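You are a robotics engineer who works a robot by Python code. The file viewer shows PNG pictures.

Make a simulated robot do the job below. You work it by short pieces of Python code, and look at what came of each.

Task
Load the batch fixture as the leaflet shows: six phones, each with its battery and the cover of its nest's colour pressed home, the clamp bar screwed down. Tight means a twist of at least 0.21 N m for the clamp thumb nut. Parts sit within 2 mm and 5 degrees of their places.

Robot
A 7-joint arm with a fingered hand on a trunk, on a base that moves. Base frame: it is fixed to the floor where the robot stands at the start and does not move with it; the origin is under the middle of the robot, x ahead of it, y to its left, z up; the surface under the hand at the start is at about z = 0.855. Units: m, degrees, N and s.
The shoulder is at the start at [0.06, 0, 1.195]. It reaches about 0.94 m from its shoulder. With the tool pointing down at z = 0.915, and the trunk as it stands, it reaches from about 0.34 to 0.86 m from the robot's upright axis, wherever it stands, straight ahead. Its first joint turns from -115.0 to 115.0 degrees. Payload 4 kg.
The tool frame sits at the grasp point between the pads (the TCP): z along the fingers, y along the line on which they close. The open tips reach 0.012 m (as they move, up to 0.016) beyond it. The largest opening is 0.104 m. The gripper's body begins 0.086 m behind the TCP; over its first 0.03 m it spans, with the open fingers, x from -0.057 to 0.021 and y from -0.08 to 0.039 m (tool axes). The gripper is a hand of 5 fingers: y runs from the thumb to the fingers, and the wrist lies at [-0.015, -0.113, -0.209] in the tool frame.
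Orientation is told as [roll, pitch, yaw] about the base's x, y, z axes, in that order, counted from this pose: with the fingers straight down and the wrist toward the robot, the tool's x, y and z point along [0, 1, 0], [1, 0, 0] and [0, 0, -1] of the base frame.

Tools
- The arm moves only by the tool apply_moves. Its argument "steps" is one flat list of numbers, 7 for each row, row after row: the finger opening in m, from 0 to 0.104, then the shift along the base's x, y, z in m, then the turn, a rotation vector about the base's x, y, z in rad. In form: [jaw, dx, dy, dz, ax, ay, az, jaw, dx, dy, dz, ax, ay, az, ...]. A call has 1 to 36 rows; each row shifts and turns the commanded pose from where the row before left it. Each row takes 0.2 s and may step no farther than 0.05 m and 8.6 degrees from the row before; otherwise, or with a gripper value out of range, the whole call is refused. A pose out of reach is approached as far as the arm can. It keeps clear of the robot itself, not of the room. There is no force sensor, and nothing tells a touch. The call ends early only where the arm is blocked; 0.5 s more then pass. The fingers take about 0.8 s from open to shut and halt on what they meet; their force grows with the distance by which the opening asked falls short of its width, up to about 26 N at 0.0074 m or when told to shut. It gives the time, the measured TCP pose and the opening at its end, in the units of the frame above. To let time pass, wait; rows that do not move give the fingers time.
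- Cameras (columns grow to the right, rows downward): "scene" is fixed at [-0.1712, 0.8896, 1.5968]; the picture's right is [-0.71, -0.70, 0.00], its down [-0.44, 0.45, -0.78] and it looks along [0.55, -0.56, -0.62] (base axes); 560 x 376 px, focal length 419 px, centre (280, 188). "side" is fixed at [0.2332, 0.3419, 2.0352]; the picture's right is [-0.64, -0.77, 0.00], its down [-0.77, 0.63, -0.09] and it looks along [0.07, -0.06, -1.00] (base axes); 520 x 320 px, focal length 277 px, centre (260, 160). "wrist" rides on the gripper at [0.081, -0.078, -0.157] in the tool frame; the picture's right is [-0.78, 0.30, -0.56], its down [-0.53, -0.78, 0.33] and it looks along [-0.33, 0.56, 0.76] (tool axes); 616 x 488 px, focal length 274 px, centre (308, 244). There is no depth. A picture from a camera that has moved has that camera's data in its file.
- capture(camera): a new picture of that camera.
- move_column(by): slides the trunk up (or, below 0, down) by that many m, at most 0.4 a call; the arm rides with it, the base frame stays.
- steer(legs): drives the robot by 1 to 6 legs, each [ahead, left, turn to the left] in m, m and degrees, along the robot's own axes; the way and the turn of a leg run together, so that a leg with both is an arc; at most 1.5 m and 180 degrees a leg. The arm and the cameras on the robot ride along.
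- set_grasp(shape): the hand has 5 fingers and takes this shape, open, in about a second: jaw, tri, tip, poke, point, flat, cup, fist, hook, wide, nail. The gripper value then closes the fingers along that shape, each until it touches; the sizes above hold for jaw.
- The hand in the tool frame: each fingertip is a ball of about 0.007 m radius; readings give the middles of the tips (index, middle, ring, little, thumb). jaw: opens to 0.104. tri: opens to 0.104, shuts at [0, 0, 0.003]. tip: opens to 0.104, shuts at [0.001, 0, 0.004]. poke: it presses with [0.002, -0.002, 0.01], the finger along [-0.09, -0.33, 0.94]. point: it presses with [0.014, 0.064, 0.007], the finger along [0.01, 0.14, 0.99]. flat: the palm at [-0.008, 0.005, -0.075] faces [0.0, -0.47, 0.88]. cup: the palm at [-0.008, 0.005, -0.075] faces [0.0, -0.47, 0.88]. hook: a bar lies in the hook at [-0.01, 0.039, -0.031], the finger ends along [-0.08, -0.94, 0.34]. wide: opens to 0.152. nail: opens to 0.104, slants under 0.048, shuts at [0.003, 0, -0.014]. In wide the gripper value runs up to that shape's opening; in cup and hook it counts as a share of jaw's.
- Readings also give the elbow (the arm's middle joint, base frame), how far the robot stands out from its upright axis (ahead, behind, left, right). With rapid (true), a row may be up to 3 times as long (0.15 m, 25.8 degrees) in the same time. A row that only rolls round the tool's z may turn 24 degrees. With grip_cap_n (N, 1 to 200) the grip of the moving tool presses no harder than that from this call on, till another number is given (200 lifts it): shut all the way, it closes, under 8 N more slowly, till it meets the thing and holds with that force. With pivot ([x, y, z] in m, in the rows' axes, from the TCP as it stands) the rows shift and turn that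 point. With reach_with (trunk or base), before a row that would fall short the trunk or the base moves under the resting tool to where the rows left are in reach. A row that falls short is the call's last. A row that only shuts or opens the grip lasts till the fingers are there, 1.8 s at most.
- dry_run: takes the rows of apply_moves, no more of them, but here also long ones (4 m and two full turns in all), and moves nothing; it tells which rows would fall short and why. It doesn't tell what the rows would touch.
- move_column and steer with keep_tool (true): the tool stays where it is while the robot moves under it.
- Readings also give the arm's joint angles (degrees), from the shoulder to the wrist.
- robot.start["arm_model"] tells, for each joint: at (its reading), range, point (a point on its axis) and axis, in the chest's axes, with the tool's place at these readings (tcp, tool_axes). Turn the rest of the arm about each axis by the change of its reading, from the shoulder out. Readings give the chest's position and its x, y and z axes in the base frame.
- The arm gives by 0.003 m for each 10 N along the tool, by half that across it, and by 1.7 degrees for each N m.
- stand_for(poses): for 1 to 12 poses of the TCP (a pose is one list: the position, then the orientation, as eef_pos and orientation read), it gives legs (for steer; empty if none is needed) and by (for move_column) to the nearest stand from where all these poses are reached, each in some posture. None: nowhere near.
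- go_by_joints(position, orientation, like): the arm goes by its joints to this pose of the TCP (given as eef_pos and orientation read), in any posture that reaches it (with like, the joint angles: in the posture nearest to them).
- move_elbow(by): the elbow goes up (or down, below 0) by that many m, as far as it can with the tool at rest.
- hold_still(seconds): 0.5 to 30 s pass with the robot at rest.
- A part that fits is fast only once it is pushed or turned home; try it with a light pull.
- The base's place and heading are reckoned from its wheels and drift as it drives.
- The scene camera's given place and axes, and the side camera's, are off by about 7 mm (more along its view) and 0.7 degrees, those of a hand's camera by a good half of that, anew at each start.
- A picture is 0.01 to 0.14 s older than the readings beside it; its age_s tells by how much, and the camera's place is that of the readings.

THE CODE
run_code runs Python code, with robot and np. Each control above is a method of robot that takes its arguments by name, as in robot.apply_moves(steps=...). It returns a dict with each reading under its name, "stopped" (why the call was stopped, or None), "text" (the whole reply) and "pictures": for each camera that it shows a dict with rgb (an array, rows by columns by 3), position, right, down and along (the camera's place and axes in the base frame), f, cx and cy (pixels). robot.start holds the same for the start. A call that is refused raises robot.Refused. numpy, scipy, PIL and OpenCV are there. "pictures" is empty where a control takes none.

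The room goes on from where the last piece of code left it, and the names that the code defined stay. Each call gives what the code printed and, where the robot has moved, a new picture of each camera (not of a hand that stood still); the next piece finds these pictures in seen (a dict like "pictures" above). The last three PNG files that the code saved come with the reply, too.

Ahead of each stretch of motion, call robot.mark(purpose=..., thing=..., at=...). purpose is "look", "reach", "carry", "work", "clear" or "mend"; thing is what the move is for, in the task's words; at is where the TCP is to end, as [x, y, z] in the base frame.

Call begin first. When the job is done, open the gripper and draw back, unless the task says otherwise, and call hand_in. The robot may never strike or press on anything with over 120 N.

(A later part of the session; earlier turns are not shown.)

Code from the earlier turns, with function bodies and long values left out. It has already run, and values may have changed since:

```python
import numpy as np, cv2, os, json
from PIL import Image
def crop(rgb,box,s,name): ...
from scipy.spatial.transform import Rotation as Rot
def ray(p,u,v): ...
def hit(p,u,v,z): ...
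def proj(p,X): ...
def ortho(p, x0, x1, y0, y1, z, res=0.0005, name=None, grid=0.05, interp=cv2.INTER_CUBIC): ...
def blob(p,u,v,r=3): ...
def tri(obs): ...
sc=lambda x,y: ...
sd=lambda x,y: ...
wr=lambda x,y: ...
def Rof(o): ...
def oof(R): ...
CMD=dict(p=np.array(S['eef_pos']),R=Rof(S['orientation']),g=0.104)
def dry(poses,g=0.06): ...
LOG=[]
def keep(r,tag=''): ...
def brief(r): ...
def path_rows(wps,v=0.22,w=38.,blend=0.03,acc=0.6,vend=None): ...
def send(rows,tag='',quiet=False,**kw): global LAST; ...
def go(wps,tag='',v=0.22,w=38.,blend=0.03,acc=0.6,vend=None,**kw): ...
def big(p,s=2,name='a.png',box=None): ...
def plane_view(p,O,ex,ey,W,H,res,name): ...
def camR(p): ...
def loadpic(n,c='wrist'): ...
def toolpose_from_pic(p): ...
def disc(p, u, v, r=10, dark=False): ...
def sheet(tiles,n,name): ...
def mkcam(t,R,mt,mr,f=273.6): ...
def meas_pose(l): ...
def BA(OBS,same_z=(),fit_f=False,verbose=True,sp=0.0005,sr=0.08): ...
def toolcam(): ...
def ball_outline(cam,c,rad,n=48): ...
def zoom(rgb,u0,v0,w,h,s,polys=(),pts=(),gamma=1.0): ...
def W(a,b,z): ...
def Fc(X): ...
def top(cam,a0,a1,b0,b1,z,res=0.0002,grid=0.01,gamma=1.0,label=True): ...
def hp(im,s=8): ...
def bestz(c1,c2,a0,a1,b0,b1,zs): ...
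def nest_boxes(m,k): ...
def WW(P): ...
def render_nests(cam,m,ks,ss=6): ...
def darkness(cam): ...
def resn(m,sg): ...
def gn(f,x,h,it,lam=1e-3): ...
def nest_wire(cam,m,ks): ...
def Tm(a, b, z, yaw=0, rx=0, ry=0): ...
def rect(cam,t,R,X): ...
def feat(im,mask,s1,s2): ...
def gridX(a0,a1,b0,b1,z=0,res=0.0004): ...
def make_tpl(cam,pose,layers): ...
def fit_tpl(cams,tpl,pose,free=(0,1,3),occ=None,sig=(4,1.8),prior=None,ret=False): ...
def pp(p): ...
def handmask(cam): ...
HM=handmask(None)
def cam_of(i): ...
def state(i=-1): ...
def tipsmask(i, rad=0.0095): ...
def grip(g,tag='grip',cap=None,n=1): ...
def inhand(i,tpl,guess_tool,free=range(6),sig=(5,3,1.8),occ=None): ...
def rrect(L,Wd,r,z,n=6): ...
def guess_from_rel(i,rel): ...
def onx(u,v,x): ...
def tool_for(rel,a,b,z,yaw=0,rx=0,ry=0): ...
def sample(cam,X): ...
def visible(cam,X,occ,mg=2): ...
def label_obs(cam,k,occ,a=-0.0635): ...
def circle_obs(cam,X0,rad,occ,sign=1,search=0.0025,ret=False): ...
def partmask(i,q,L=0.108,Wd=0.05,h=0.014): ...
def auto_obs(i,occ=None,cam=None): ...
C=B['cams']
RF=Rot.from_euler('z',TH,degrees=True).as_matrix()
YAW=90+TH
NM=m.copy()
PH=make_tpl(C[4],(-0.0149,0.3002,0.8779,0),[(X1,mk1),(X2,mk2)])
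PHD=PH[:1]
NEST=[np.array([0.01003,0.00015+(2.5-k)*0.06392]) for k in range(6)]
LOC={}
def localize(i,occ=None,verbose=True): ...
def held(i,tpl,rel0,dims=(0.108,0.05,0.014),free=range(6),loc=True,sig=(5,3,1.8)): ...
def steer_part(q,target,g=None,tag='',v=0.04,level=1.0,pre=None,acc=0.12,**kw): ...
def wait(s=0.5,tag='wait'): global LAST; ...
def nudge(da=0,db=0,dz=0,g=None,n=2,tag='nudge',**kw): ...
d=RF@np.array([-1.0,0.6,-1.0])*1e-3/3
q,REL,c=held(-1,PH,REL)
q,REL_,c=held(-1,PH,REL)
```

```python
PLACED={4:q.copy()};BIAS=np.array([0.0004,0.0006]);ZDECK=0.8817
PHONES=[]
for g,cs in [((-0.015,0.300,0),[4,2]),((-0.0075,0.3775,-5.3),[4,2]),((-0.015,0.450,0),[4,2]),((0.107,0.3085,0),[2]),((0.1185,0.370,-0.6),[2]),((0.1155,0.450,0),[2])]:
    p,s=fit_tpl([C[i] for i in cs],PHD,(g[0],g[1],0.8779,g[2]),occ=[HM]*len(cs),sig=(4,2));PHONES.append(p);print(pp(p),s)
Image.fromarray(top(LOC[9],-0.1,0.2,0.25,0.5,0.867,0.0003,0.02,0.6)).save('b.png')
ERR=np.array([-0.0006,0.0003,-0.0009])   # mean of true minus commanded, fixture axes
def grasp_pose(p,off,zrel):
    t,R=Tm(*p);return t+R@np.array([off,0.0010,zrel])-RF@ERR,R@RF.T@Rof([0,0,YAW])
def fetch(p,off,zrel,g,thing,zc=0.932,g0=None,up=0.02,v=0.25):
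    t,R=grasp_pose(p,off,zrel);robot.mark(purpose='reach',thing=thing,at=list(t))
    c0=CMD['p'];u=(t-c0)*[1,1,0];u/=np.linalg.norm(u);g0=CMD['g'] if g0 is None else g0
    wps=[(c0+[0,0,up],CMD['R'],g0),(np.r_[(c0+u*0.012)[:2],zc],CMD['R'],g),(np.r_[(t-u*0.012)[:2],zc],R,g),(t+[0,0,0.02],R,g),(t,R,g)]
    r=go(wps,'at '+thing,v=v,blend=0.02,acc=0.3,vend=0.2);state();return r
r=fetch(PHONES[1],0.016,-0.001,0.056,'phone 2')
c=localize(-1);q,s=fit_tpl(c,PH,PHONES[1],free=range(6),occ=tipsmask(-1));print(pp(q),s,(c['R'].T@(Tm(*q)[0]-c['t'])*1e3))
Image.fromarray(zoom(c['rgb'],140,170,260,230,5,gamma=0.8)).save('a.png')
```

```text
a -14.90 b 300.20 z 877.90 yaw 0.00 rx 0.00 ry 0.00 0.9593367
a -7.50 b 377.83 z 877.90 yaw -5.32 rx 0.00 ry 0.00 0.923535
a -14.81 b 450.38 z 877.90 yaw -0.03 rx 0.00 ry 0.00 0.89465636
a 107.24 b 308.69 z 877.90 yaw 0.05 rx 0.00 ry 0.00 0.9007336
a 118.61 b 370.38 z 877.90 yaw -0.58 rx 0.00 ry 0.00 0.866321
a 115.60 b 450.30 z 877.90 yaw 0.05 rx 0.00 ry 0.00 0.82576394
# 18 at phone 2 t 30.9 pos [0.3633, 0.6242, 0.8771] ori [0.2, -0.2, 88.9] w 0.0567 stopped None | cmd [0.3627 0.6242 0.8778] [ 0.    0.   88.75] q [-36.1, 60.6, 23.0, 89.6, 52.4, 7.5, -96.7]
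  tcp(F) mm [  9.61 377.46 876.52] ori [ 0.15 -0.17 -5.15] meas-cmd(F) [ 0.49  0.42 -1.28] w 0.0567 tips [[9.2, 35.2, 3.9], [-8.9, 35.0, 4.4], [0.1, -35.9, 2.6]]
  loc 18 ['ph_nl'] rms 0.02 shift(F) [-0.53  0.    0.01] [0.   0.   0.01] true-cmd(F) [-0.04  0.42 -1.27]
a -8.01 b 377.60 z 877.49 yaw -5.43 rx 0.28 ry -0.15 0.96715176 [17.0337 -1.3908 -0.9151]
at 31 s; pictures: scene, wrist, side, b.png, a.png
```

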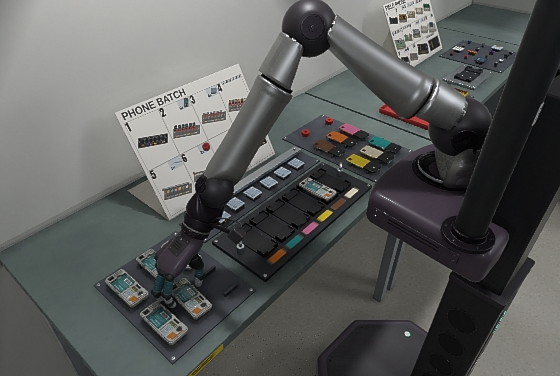

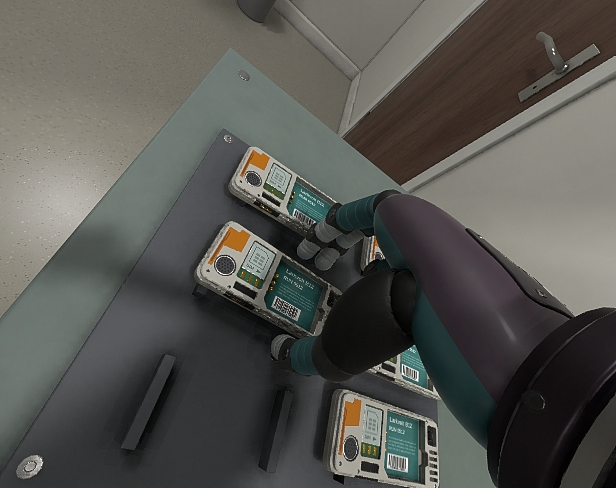

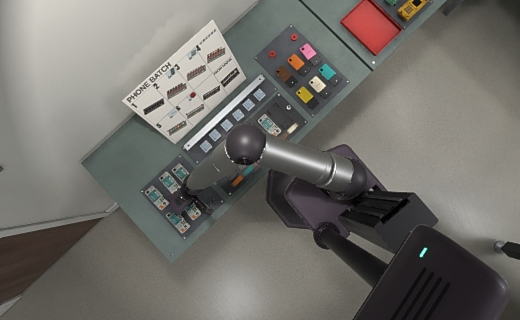

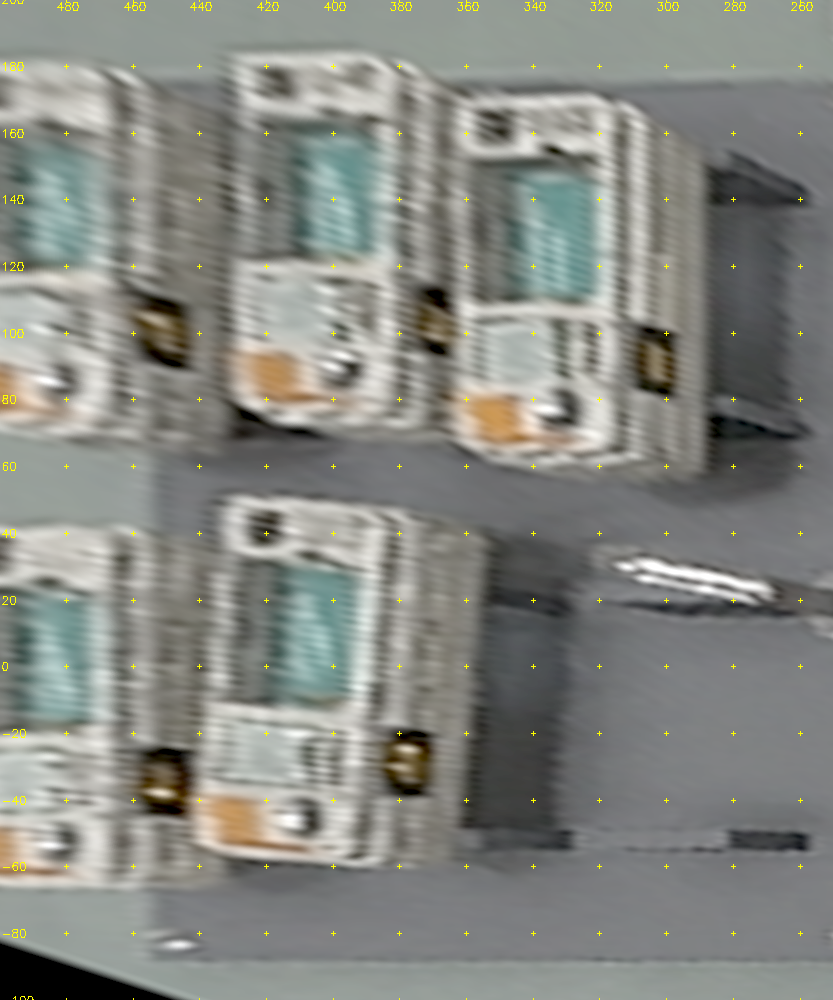

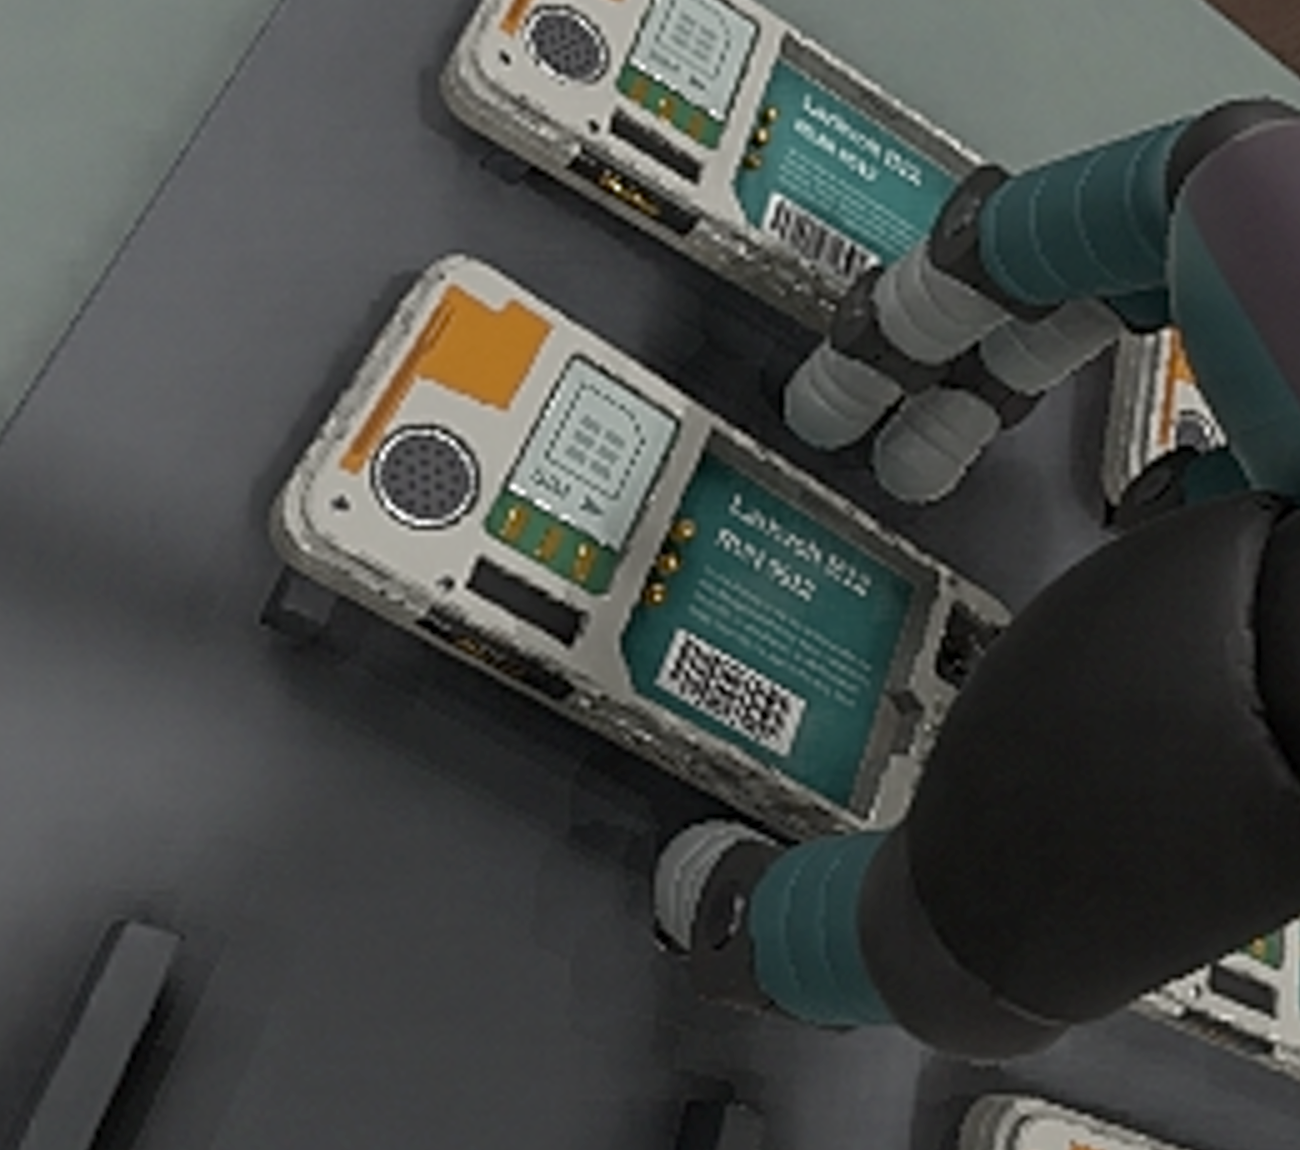

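```python
REL=(c['R'].T@(Tm(*q)[0]-c['t']),c['R'].T@Tm(*q)[1])
r=grip(0.041,cap=200);q,REL,c=held(-1,PH,REL)
Image.fromarray(zoom(c['rgb'],185,215,170,170,7,gamma=0.6)).save('a.png')
```

```text
# 19 grip t 32.4 pos [0.3627, 0.6246, 0.8781] ori [0.2, -0.2, 88.9] w 0.0399 stopped None | cmd [0.3627 0.6242 0.8778] [ 0.    0.   88.75] q [-36.2, 60.5, 22.9, 89.6, 52.4, 7.6, -96.6]
  tcp(F) mm [  9.01 377.33 877.34] ori [ 0.13 -0.2  -5.19] meas-cmd(F) [-0.11  0.29 -0.46] w 0.0399 tips [[8.7, 27.4, 4.1], [-8.3, 26.6, 4.2], [-0.4, -27.8, 3.2]]
  loc 19 ['ph_nl'] rms 0.01 shift(F) [-0.19  0.05  0.05] [0. 0. 0.] true-cmd(F) [-0.3   0.33 -0.41]
  part a -8.13 b 378.33 z 877.59 yaw -4.73 rx 0.25 ry 0.19 score 0.97 rel [16.97 -0.58 -0.17]
at 32 s; pictures: scene, wrist, side, a.png
```

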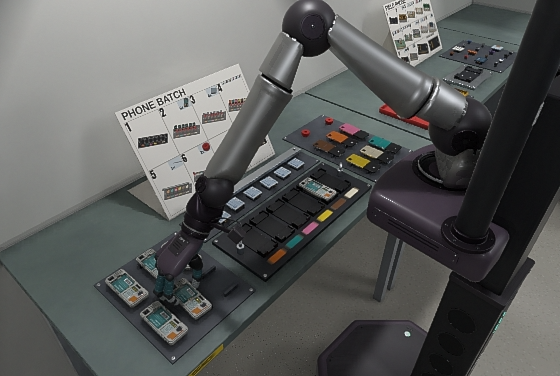

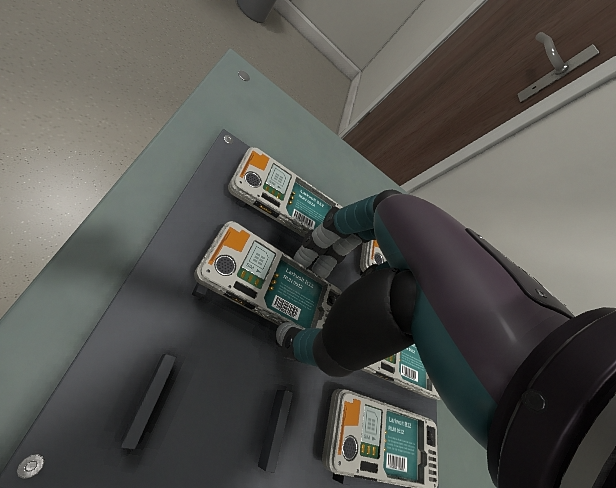

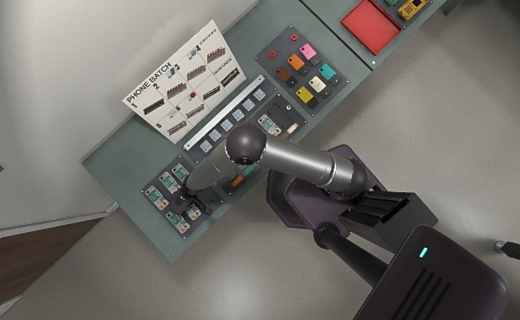

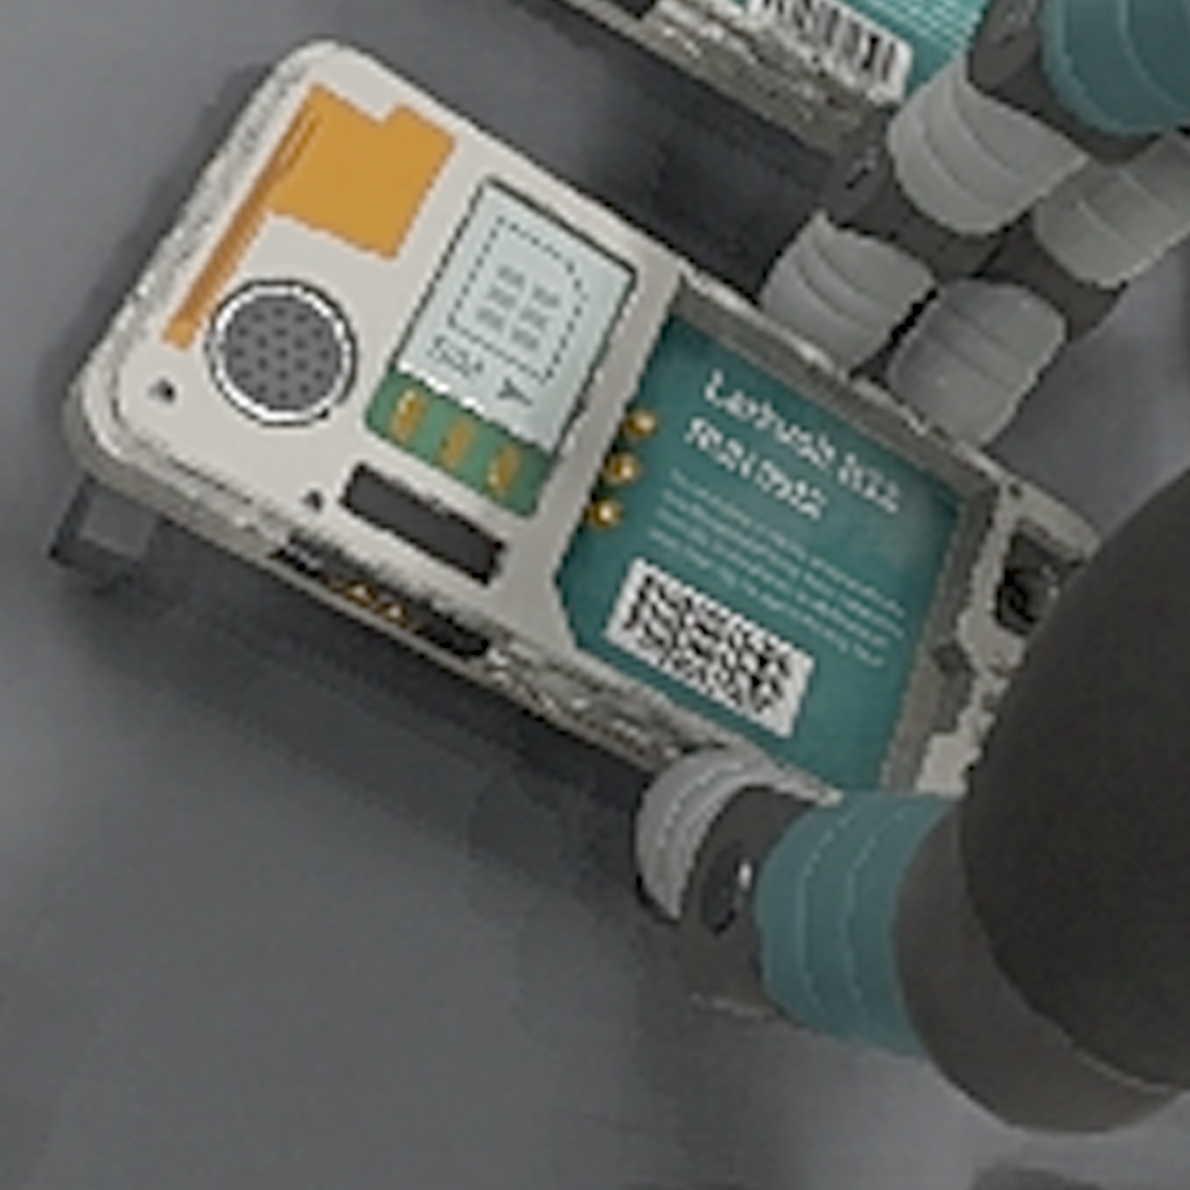

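```python
r=grip(0.0375);q,REL,c=held(-1,PH,REL)
```

```text
# 20 grip t 33.1 pos [0.3628, 0.6247, 0.8782] ori [0.2, -0.2, 88.9] w 0.0394 stopped None | cmd [0.3627 0.6242 0.8778] [ 0.    0.   88.75] q [-36.2, 60.5, 22.9, 89.6, 52.4, 7.6, -96.6]
  tcp(F) mm [  9.17 377.43 877.39] ori [ 0.13 -0.2  -5.19] meas-cmd(F) [ 0.05  0.38 -0.41] w 0.0394 tips [[9.7, 26.6, 3.8], [-8.3, 26.6, 4.2], [-0.4, -27.8, 3.2]]
  loc 20 ['ph_nl'] rms 0.02 shift(F) [0.07 0.27 0.26] [ 0.01  0.   -0.01] true-cmd(F) [ 0.12  0.65 -0.15]
  part a -7.88 b 378.52 z 877.72 yaw -4.80 rx 0.18 ry -0.03 score 0.96 rel [17.13 -0.73 -0.03]
at 33 s; pictures: scene, wrist, side
```

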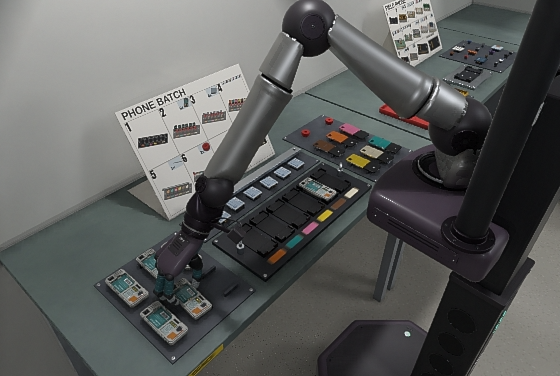

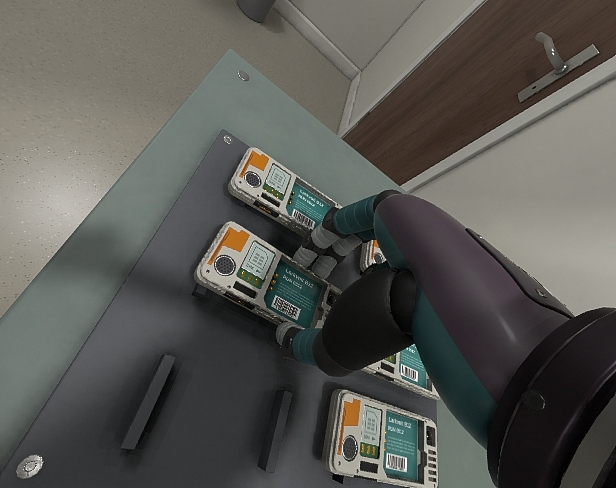

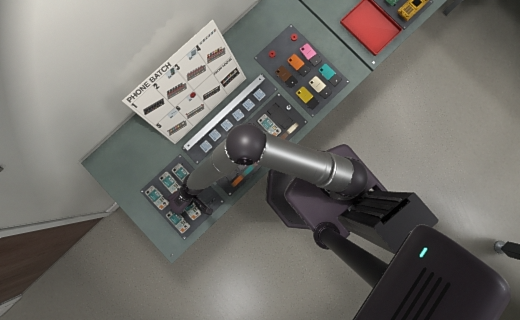

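```python
def cmd_for(rel,a,b,z,yaw=0,rx=0,ry=0,err=None):
    t,R=tool_for(rel,a,b,z,yaw,rx,ry);return t-RF@(ERR if err is None else err),R
def carry(rel,tgt,thing,zc=0.935,up=0.02,v=0.25,down=0.02):
    t,R=cmd_for(rel,*tgt);robot.mark(purpose='carry',thing=thing,at=list(t));g=CMD['g']
    c0=CMD['p'];u=(t-c0)*[1,1,0];u/=np.linalg.norm(u)
    wps=[(c0+[0,0,up],CMD['R'],g),(np.r_[(c0+u*0.012)[:2],max(zc,c0[2]+up+0.005)],CMD['R'],g),(np.r_[(t-u*0.012)[:2],max(zc,t[2]+down+0.005)],R,g),(t+[0,0,down],R,g),(t,R,g)]
    r=go(wps,'over '+thing,v=v,blend=0.02,acc=0.25,vend=0.15);state();return r
k=5;n=NEST[k]+BIAS
r=carry(REL,(n[0]+0.0012,n[1]+0.0012,0.894,0.2,3.0,-1.0),'phone 2')
q,REL,c=held(-1,PH,REL)
Image.fromarray(zoom(c['rgb'],140,170,260,260,5,gamma=0.7)).save('a.png')
```

```text
# 21 over phone 2 t 38.0 pos [0.4204, 0.0906, 0.8956] ori [-0.7, -2.9, 93.7] w 0.0389 stopped None | cmd [0.4208 0.0924 0.8951] [-0.81 -3.03 93.92] q [38.4, 50.7, 18.0, 109.6, 30.5, 45.3, -144.7]
  tcp(F) mm [  28.77 -158.52  895.67] ori [-0.77 -2.96 -0.39] meas-cmd(F) [-0.59 -1.05  0.52] w 0.0389 tips [[9.7, 26.6, 3.8], [-9.7, 26.8, 4.5], [-0.4, -27.1, 3.1]]
  loc 21 ['L0', 'L1', 'L2', 'L3', 'L4', 'L5', 'bt_fr', 'bt_nr', 'fx_fr', 'fx_nr'] rms 0.22 shift(F) [-0.13  0.21  0.08] [0.07 0.11 0.1 ] true-cmd(F) [-0.72 -0.84  0.59]
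  part a 14.12 b -157.48 z 893.89 yaw -1.83 rx -3.58 ry 11.04 score 0.24 rel [14.54  0.66  1.72]
at 38 s; pictures: scene, wrist, side, a.png
```

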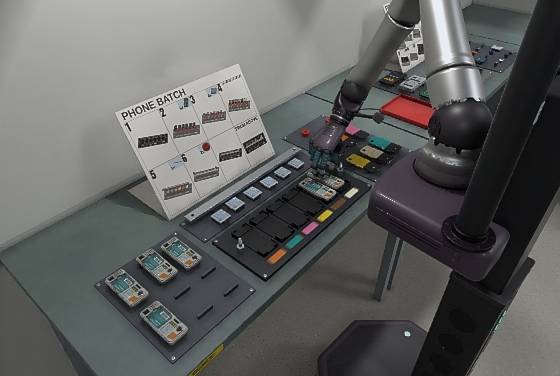

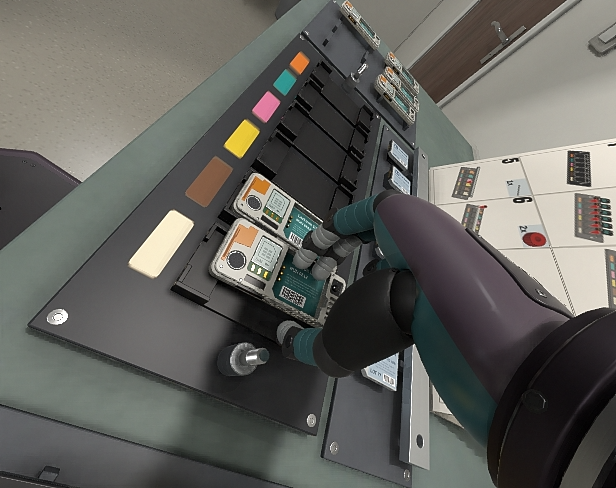

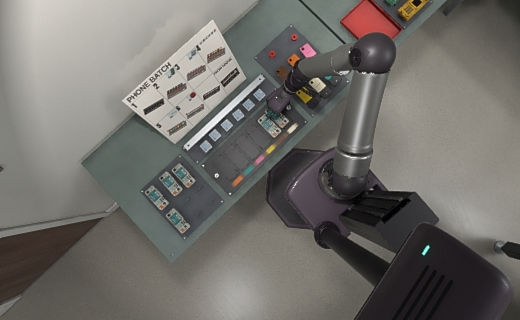

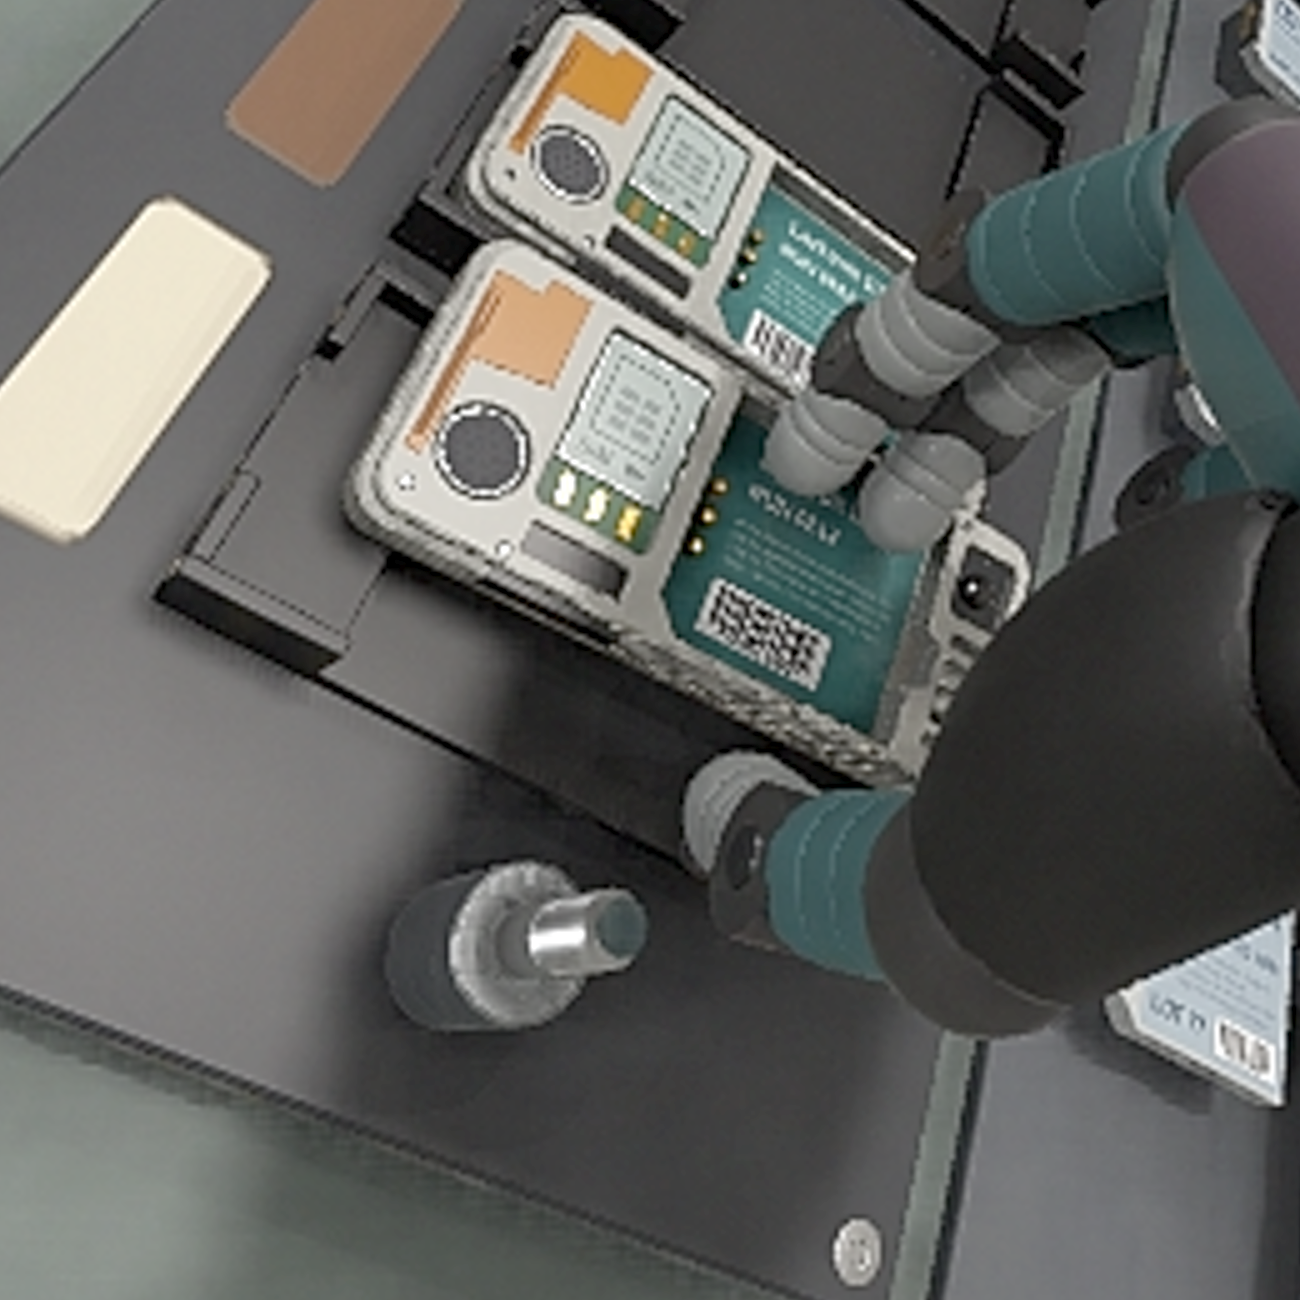

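```python
c=LOC[21];occ=tipsmask(21)
best=None
for a in (0.025,0.032):
  for b in (-0.152,-0.146):
    for z in (0.885,):
      for yw in (-6,0):
        q,s=fit_tpl(c,PH,(a,b,z,yw),free=(0,1,3),occ=occ,sig=(9,5))
        if best is None or s>best[1]:best=(q,s)
print(pp(best[0]),best[1])
q,s=fit_tpl(c,PH,best[0],free=range(6),occ=occ,sig=(6,3,1.8));print(pp(q),s)
t,R=Tm(*q)
for j in(0,1,4):print('tip in phone frame',(R.T@(c['t']+c['R']@LOG[21]['tips'][j]-t)*1e3).round(1))
q4,s=fit_tpl(c,PH,PLACED[4],free=range(6),occ=occ|partmask(21,q));print('nest4',pp(q4),s)
Image.fromarray(zoom(c['rgb'],160,160,220,220,6,[proj(c,t+rrect(.1,.042,.005,0)@R.T)]+nest_wire(c,NM,[5]),gamma=0.7)).save('a.png')
crop(seen['scene']['rgb'],(280,130,370,220),11,'b.png')
QM=q.copy()
```

```text
a 18.63 b -146.52 z 885.00 yaw 0.14 rx 0.00 ry 0.00 0.66069126
a 17.43 b -145.94 z 888.11 yaw 2.40 rx 7.56 ry -1.06 0.83196557
tip in phone frame [ 2.4 14.9  3.2]
tip in phone frame [21.8 14.1  2.4]
tip in phone frame [  9.9 -39.    8.1]
nest4 a 10.29 b -94.68 z 881.58 yaw 0.53 rx -0.01 ry 0.36 0.96285063
at 38 s; pictures: a.png, b.png
```

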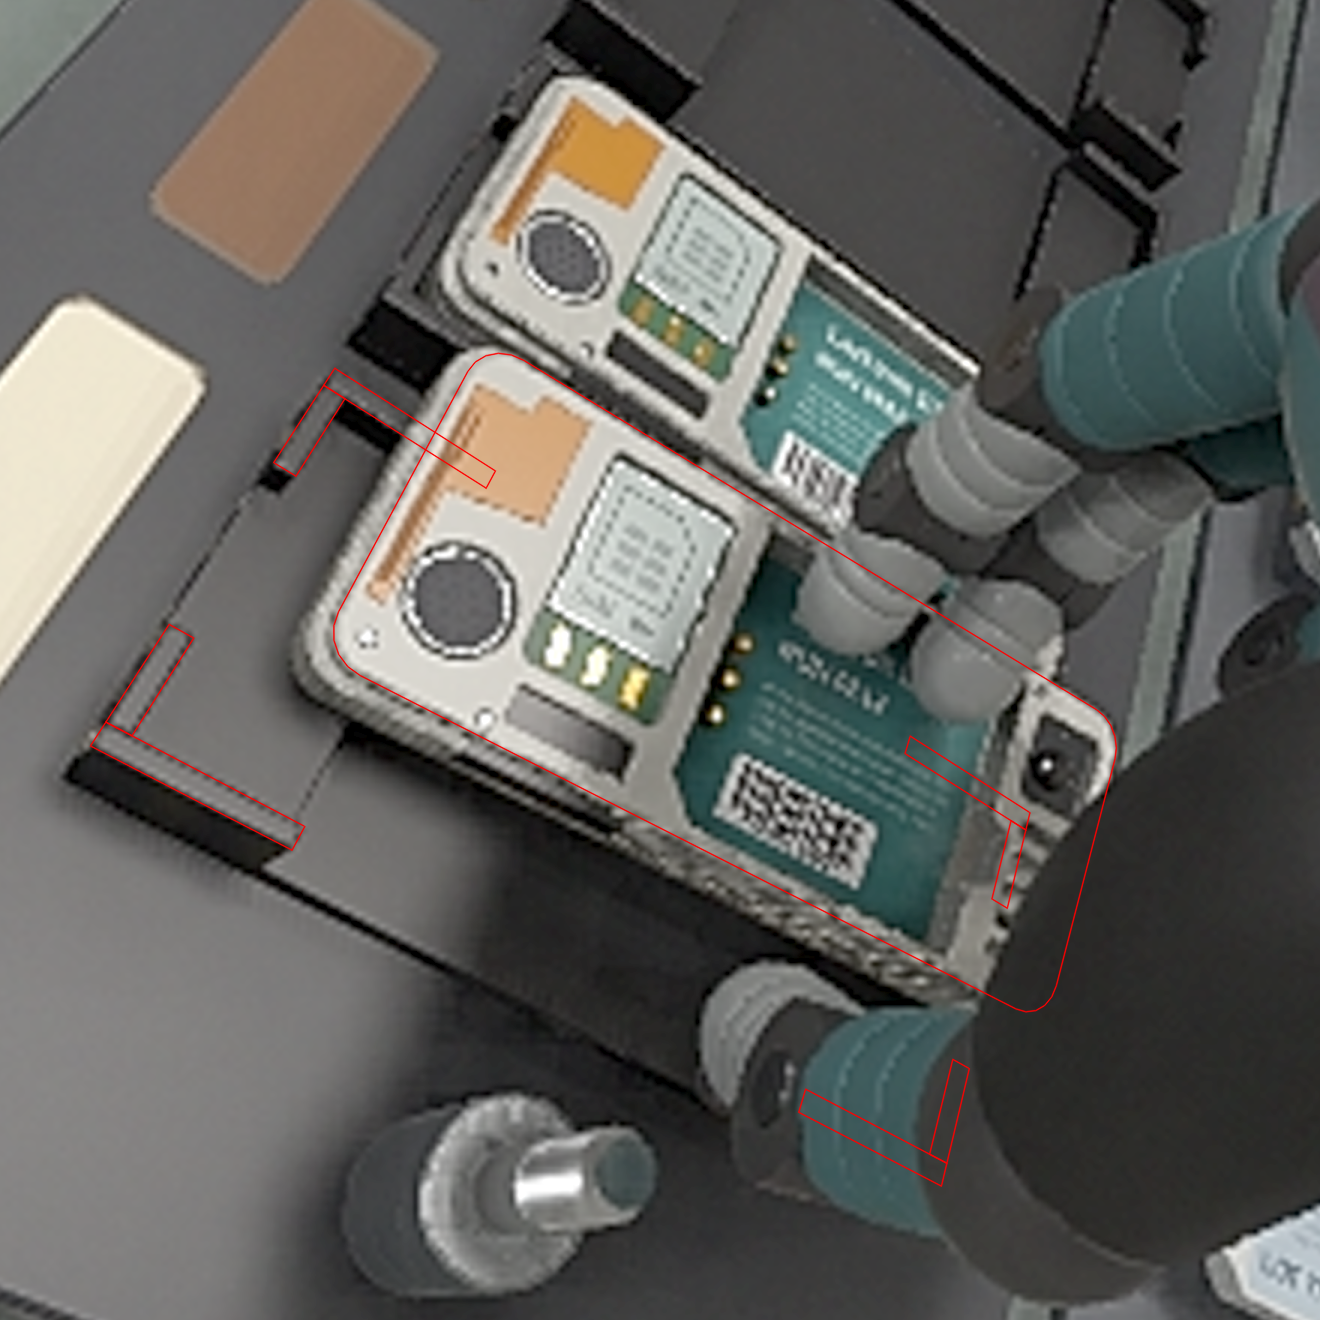

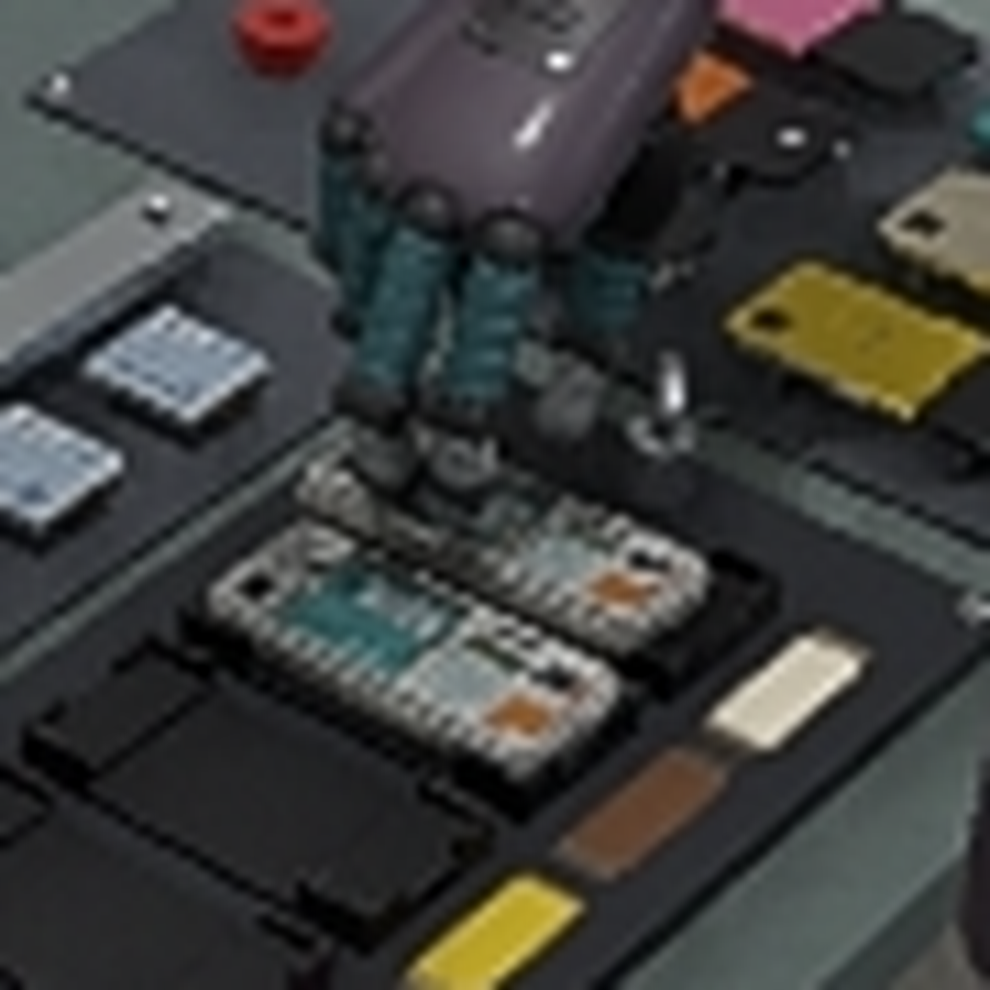

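```python
def tool_at(a,b,z,yaw=0,rx=0,ry=0):
    t,R=Tm(a,b,z,yaw,rx,ry);return t-RF@ERR,R@RF.T@Rof([0,0,YAW])
t,R=tool_at(0.0324,-0.1455,0.900,2.4,10,-1)
robot.mark(purpose='mend',thing='phone 2',at=list(t))
r=go([(CMD['p']+[0,0,0.009],CMD['R'],0.0375),(t,R,0.054)],'regrip above',v=0.05,acc=0.15,blend=0.006,w=20);state()
c=localize(-1,partmask(-1,QM));q,s=fit_tpl(c,PH,QM,free=range(6),occ=tipsmask(-1),sig=(6,3,1.8));print(pp(q),s);t,R=Tm(*q)
for j in(0,1,4):print('tip in phone frame',(R.T@(c['t']+c['R']@LOG[-1]['tips'][j]-t)*1e3).round(1))
Image.fromarray(zoom(c['rgb'],160,160,220,220,6,[proj(c,t+rrect(.1,.042,.005,0)@R.T)],gamma=0.7)).save('a.png')
```

```text
# 22 regrip above t 39.6 pos [0.4231, 0.1045, 0.9008] ori [-1.0, -10.2, 96.8] w 0.0525 stopped None | cmd [0.4236 0.1043 0.9009] [ -1.02 -10.    96.64] q [40.5, 54.0, 20.1, 106.4, 30.2, 52.0, -146.8]
  tcp(F) mm [  32.64 -145.57  900.82] ori [ -0.95 -10.22   2.66] meas-cmd(F) [-0.36  0.23 -0.08] w 0.0525 tips [[9.1, 33.5, 3.8], [-9.3, 33.7, 3.5], [-0.1, -33.3, 3.0]]
  loc 22 ['L0', 'L1', 'L2', 'L3', 'L4', 'L5', 'fx_fr'] rms 0.12 shift(F) [-0.14  1.29  0.22] [ 0.03  0.05 -0.12] true-cmd(F) [-0.5   1.52  0.15]
a 17.44 b -145.85 z 888.44 yaw 3.54 rx 10.57 ry -1.24 0.7793643
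tip in phone frame [ 7.  36.5  8. ]
tip in phone frame [25.4 36.4  8.2]
tip in phone frame [ 14.8 -30.4   9.1]
at 40 s; pictures: scene, wrist, side, a.png
```

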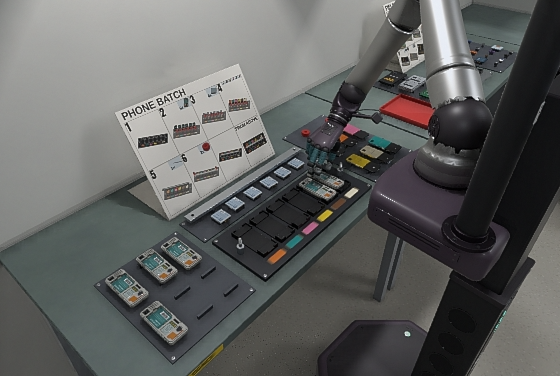

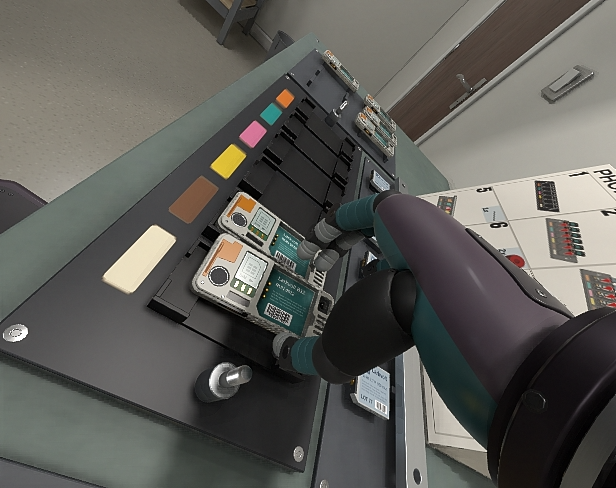

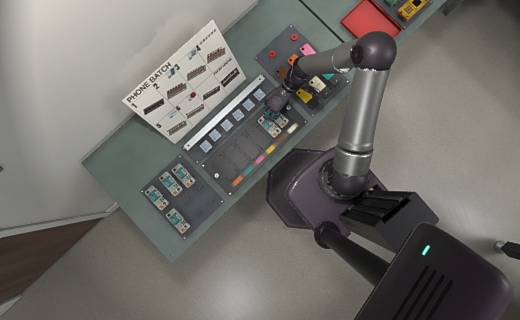

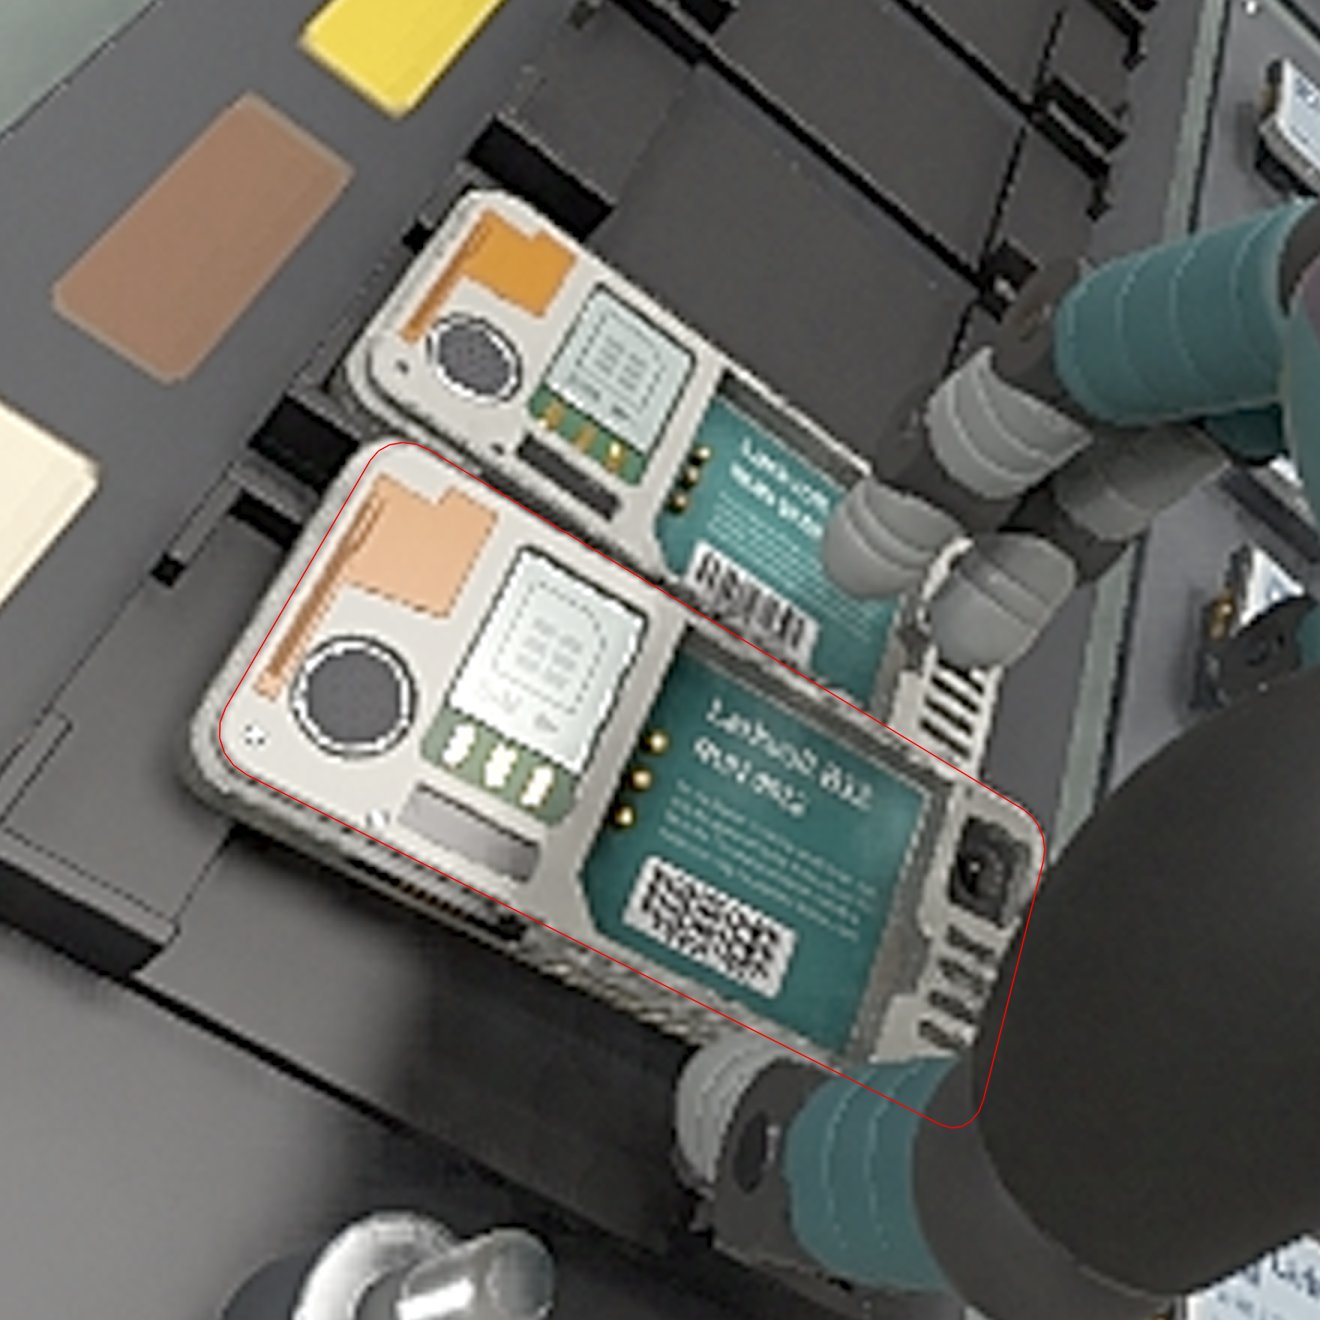

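```python
QM=q.copy();t,R=Tm(*QM)
robot.mark(purpose='mend',thing='phone 2',at=list(CMD['p']+R@[0,-0.002,-0.0131]))
r=go([(CMD['p']+R@[-0.0005,-0.0020,-0.0131],Rot.from_euler('z',1.0,degrees=True).as_matrix()@CMD['R'],0.054)],'regrip',v=0.04,acc=0.12);state()
c=localize(-1,partmask(-1,QM));q,s=fit_tpl(c,PH,QM,free=range(6),occ=tipsmask(-1));print(pp(q),s);t,R=Tm(*q)
REL=(c['R'].T@(t-c['t']),c['R'].T@R)
for j in(0,1,4):print('tip in phone frame',(R.T@(c['t']+c['R']@LOG[-1]['tips'][j]-t)*1e3).round(1))
r=grip(0.0);q,REL,c=held(-1,PH,REL);t,R=Tm(*q)
for j in(0,1,4):print('tip in phone frame',(R.T@(c['t']+c['R']@LOG[-1]['tips'][j]-t)*1e3).round(1))
Image.fromarray(zoom(c['rgb'],185,215,170,170,7,gamma=0.7)).save('a.png')
```

```text
# 23 regrip t 41.2 pos [0.4219, 0.1041, 0.8876] ori [-1.0, -9.9, 97.5] w 0.0525 stopped None | cmd [0.4234 0.1047 0.8876] [ -1.02 -10.    97.64] q [40.1, 56.0, 19.9, 105.6, 29.5, 50.9, -147.7]
  tcp(F) mm [  31.72 -146.42  887.28] ori [-1.09 -9.94  3.4 ] meas-cmd(F) [-1.04 -1.05 -0.36] w 0.0525 tips [[9.1, 33.5, 3.8], [-9.3, 33.7, 3.5], [-0.1, -33.3, 3.0]]
  loc 23 ['L0', 'L1', 'L2', 'L3', 'L4', 'L5', 'fx_fr'] rms 0.12 shift(F) [0.3  2.13 0.02] [-0.01  0.03 -0.  ] true-cmd(F) [-0.74  1.08 -0.34]
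a 17.42 b -145.84 z 888.33 yaw 3.55 rx 10.50 ry -1.25 0.78858113
tip in phone frame [ 5.8 33.9 -5.5]
tip in phone frame [24.2 34.  -5.3]
tip in phone frame [ 14.5 -33.   -4.1]
# 24 grip t 42.6 pos [0.422, 0.1052, 0.8891] ori [-1.0, -10.0, 97.5] w 0.0353 stopped None | cmd [0.4234 0.1047 0.8876] [ -1.02 -10.    97.64] q [40.2, 55.9, 19.9, 105.6, 29.5, 50.9, -147.7]
  tcp(F) mm [  31.85 -144.53  889.07] ori [ -1.13 -10.01   3.4 ] meas-cmd(F) [-0.91  0.85  1.42] w 0.0353 tips [[9.5, 26.3, 4.1], [-7.9, 26.2, 3.0], [-0.4, -24.9, 3.4]]
  loc 24 ['L0', 'L1', 'L2', 'L3', 'L4', 'L5', 'fx_fr'] rms 0.11 shift(F) [-0.09  0.34 -0.95] [-0.02  0.01  0.01] true-cmd(F) [-1.    1.18  0.47]
  part a 17.60 b -145.07 z 888.26 yaw 3.81 rx 8.58 ry -1.29 score 0.83 rel [14.18 -0.01 -0.42]
tip in phone frame [ 5.  26.4 -3.9]
tip in phone frame [22.4 26.  -2.8]
tip in phone frame [ 14.3 -24.9  -4.5]
at 43 s; pictures: scene, wrist, side, a.png
```

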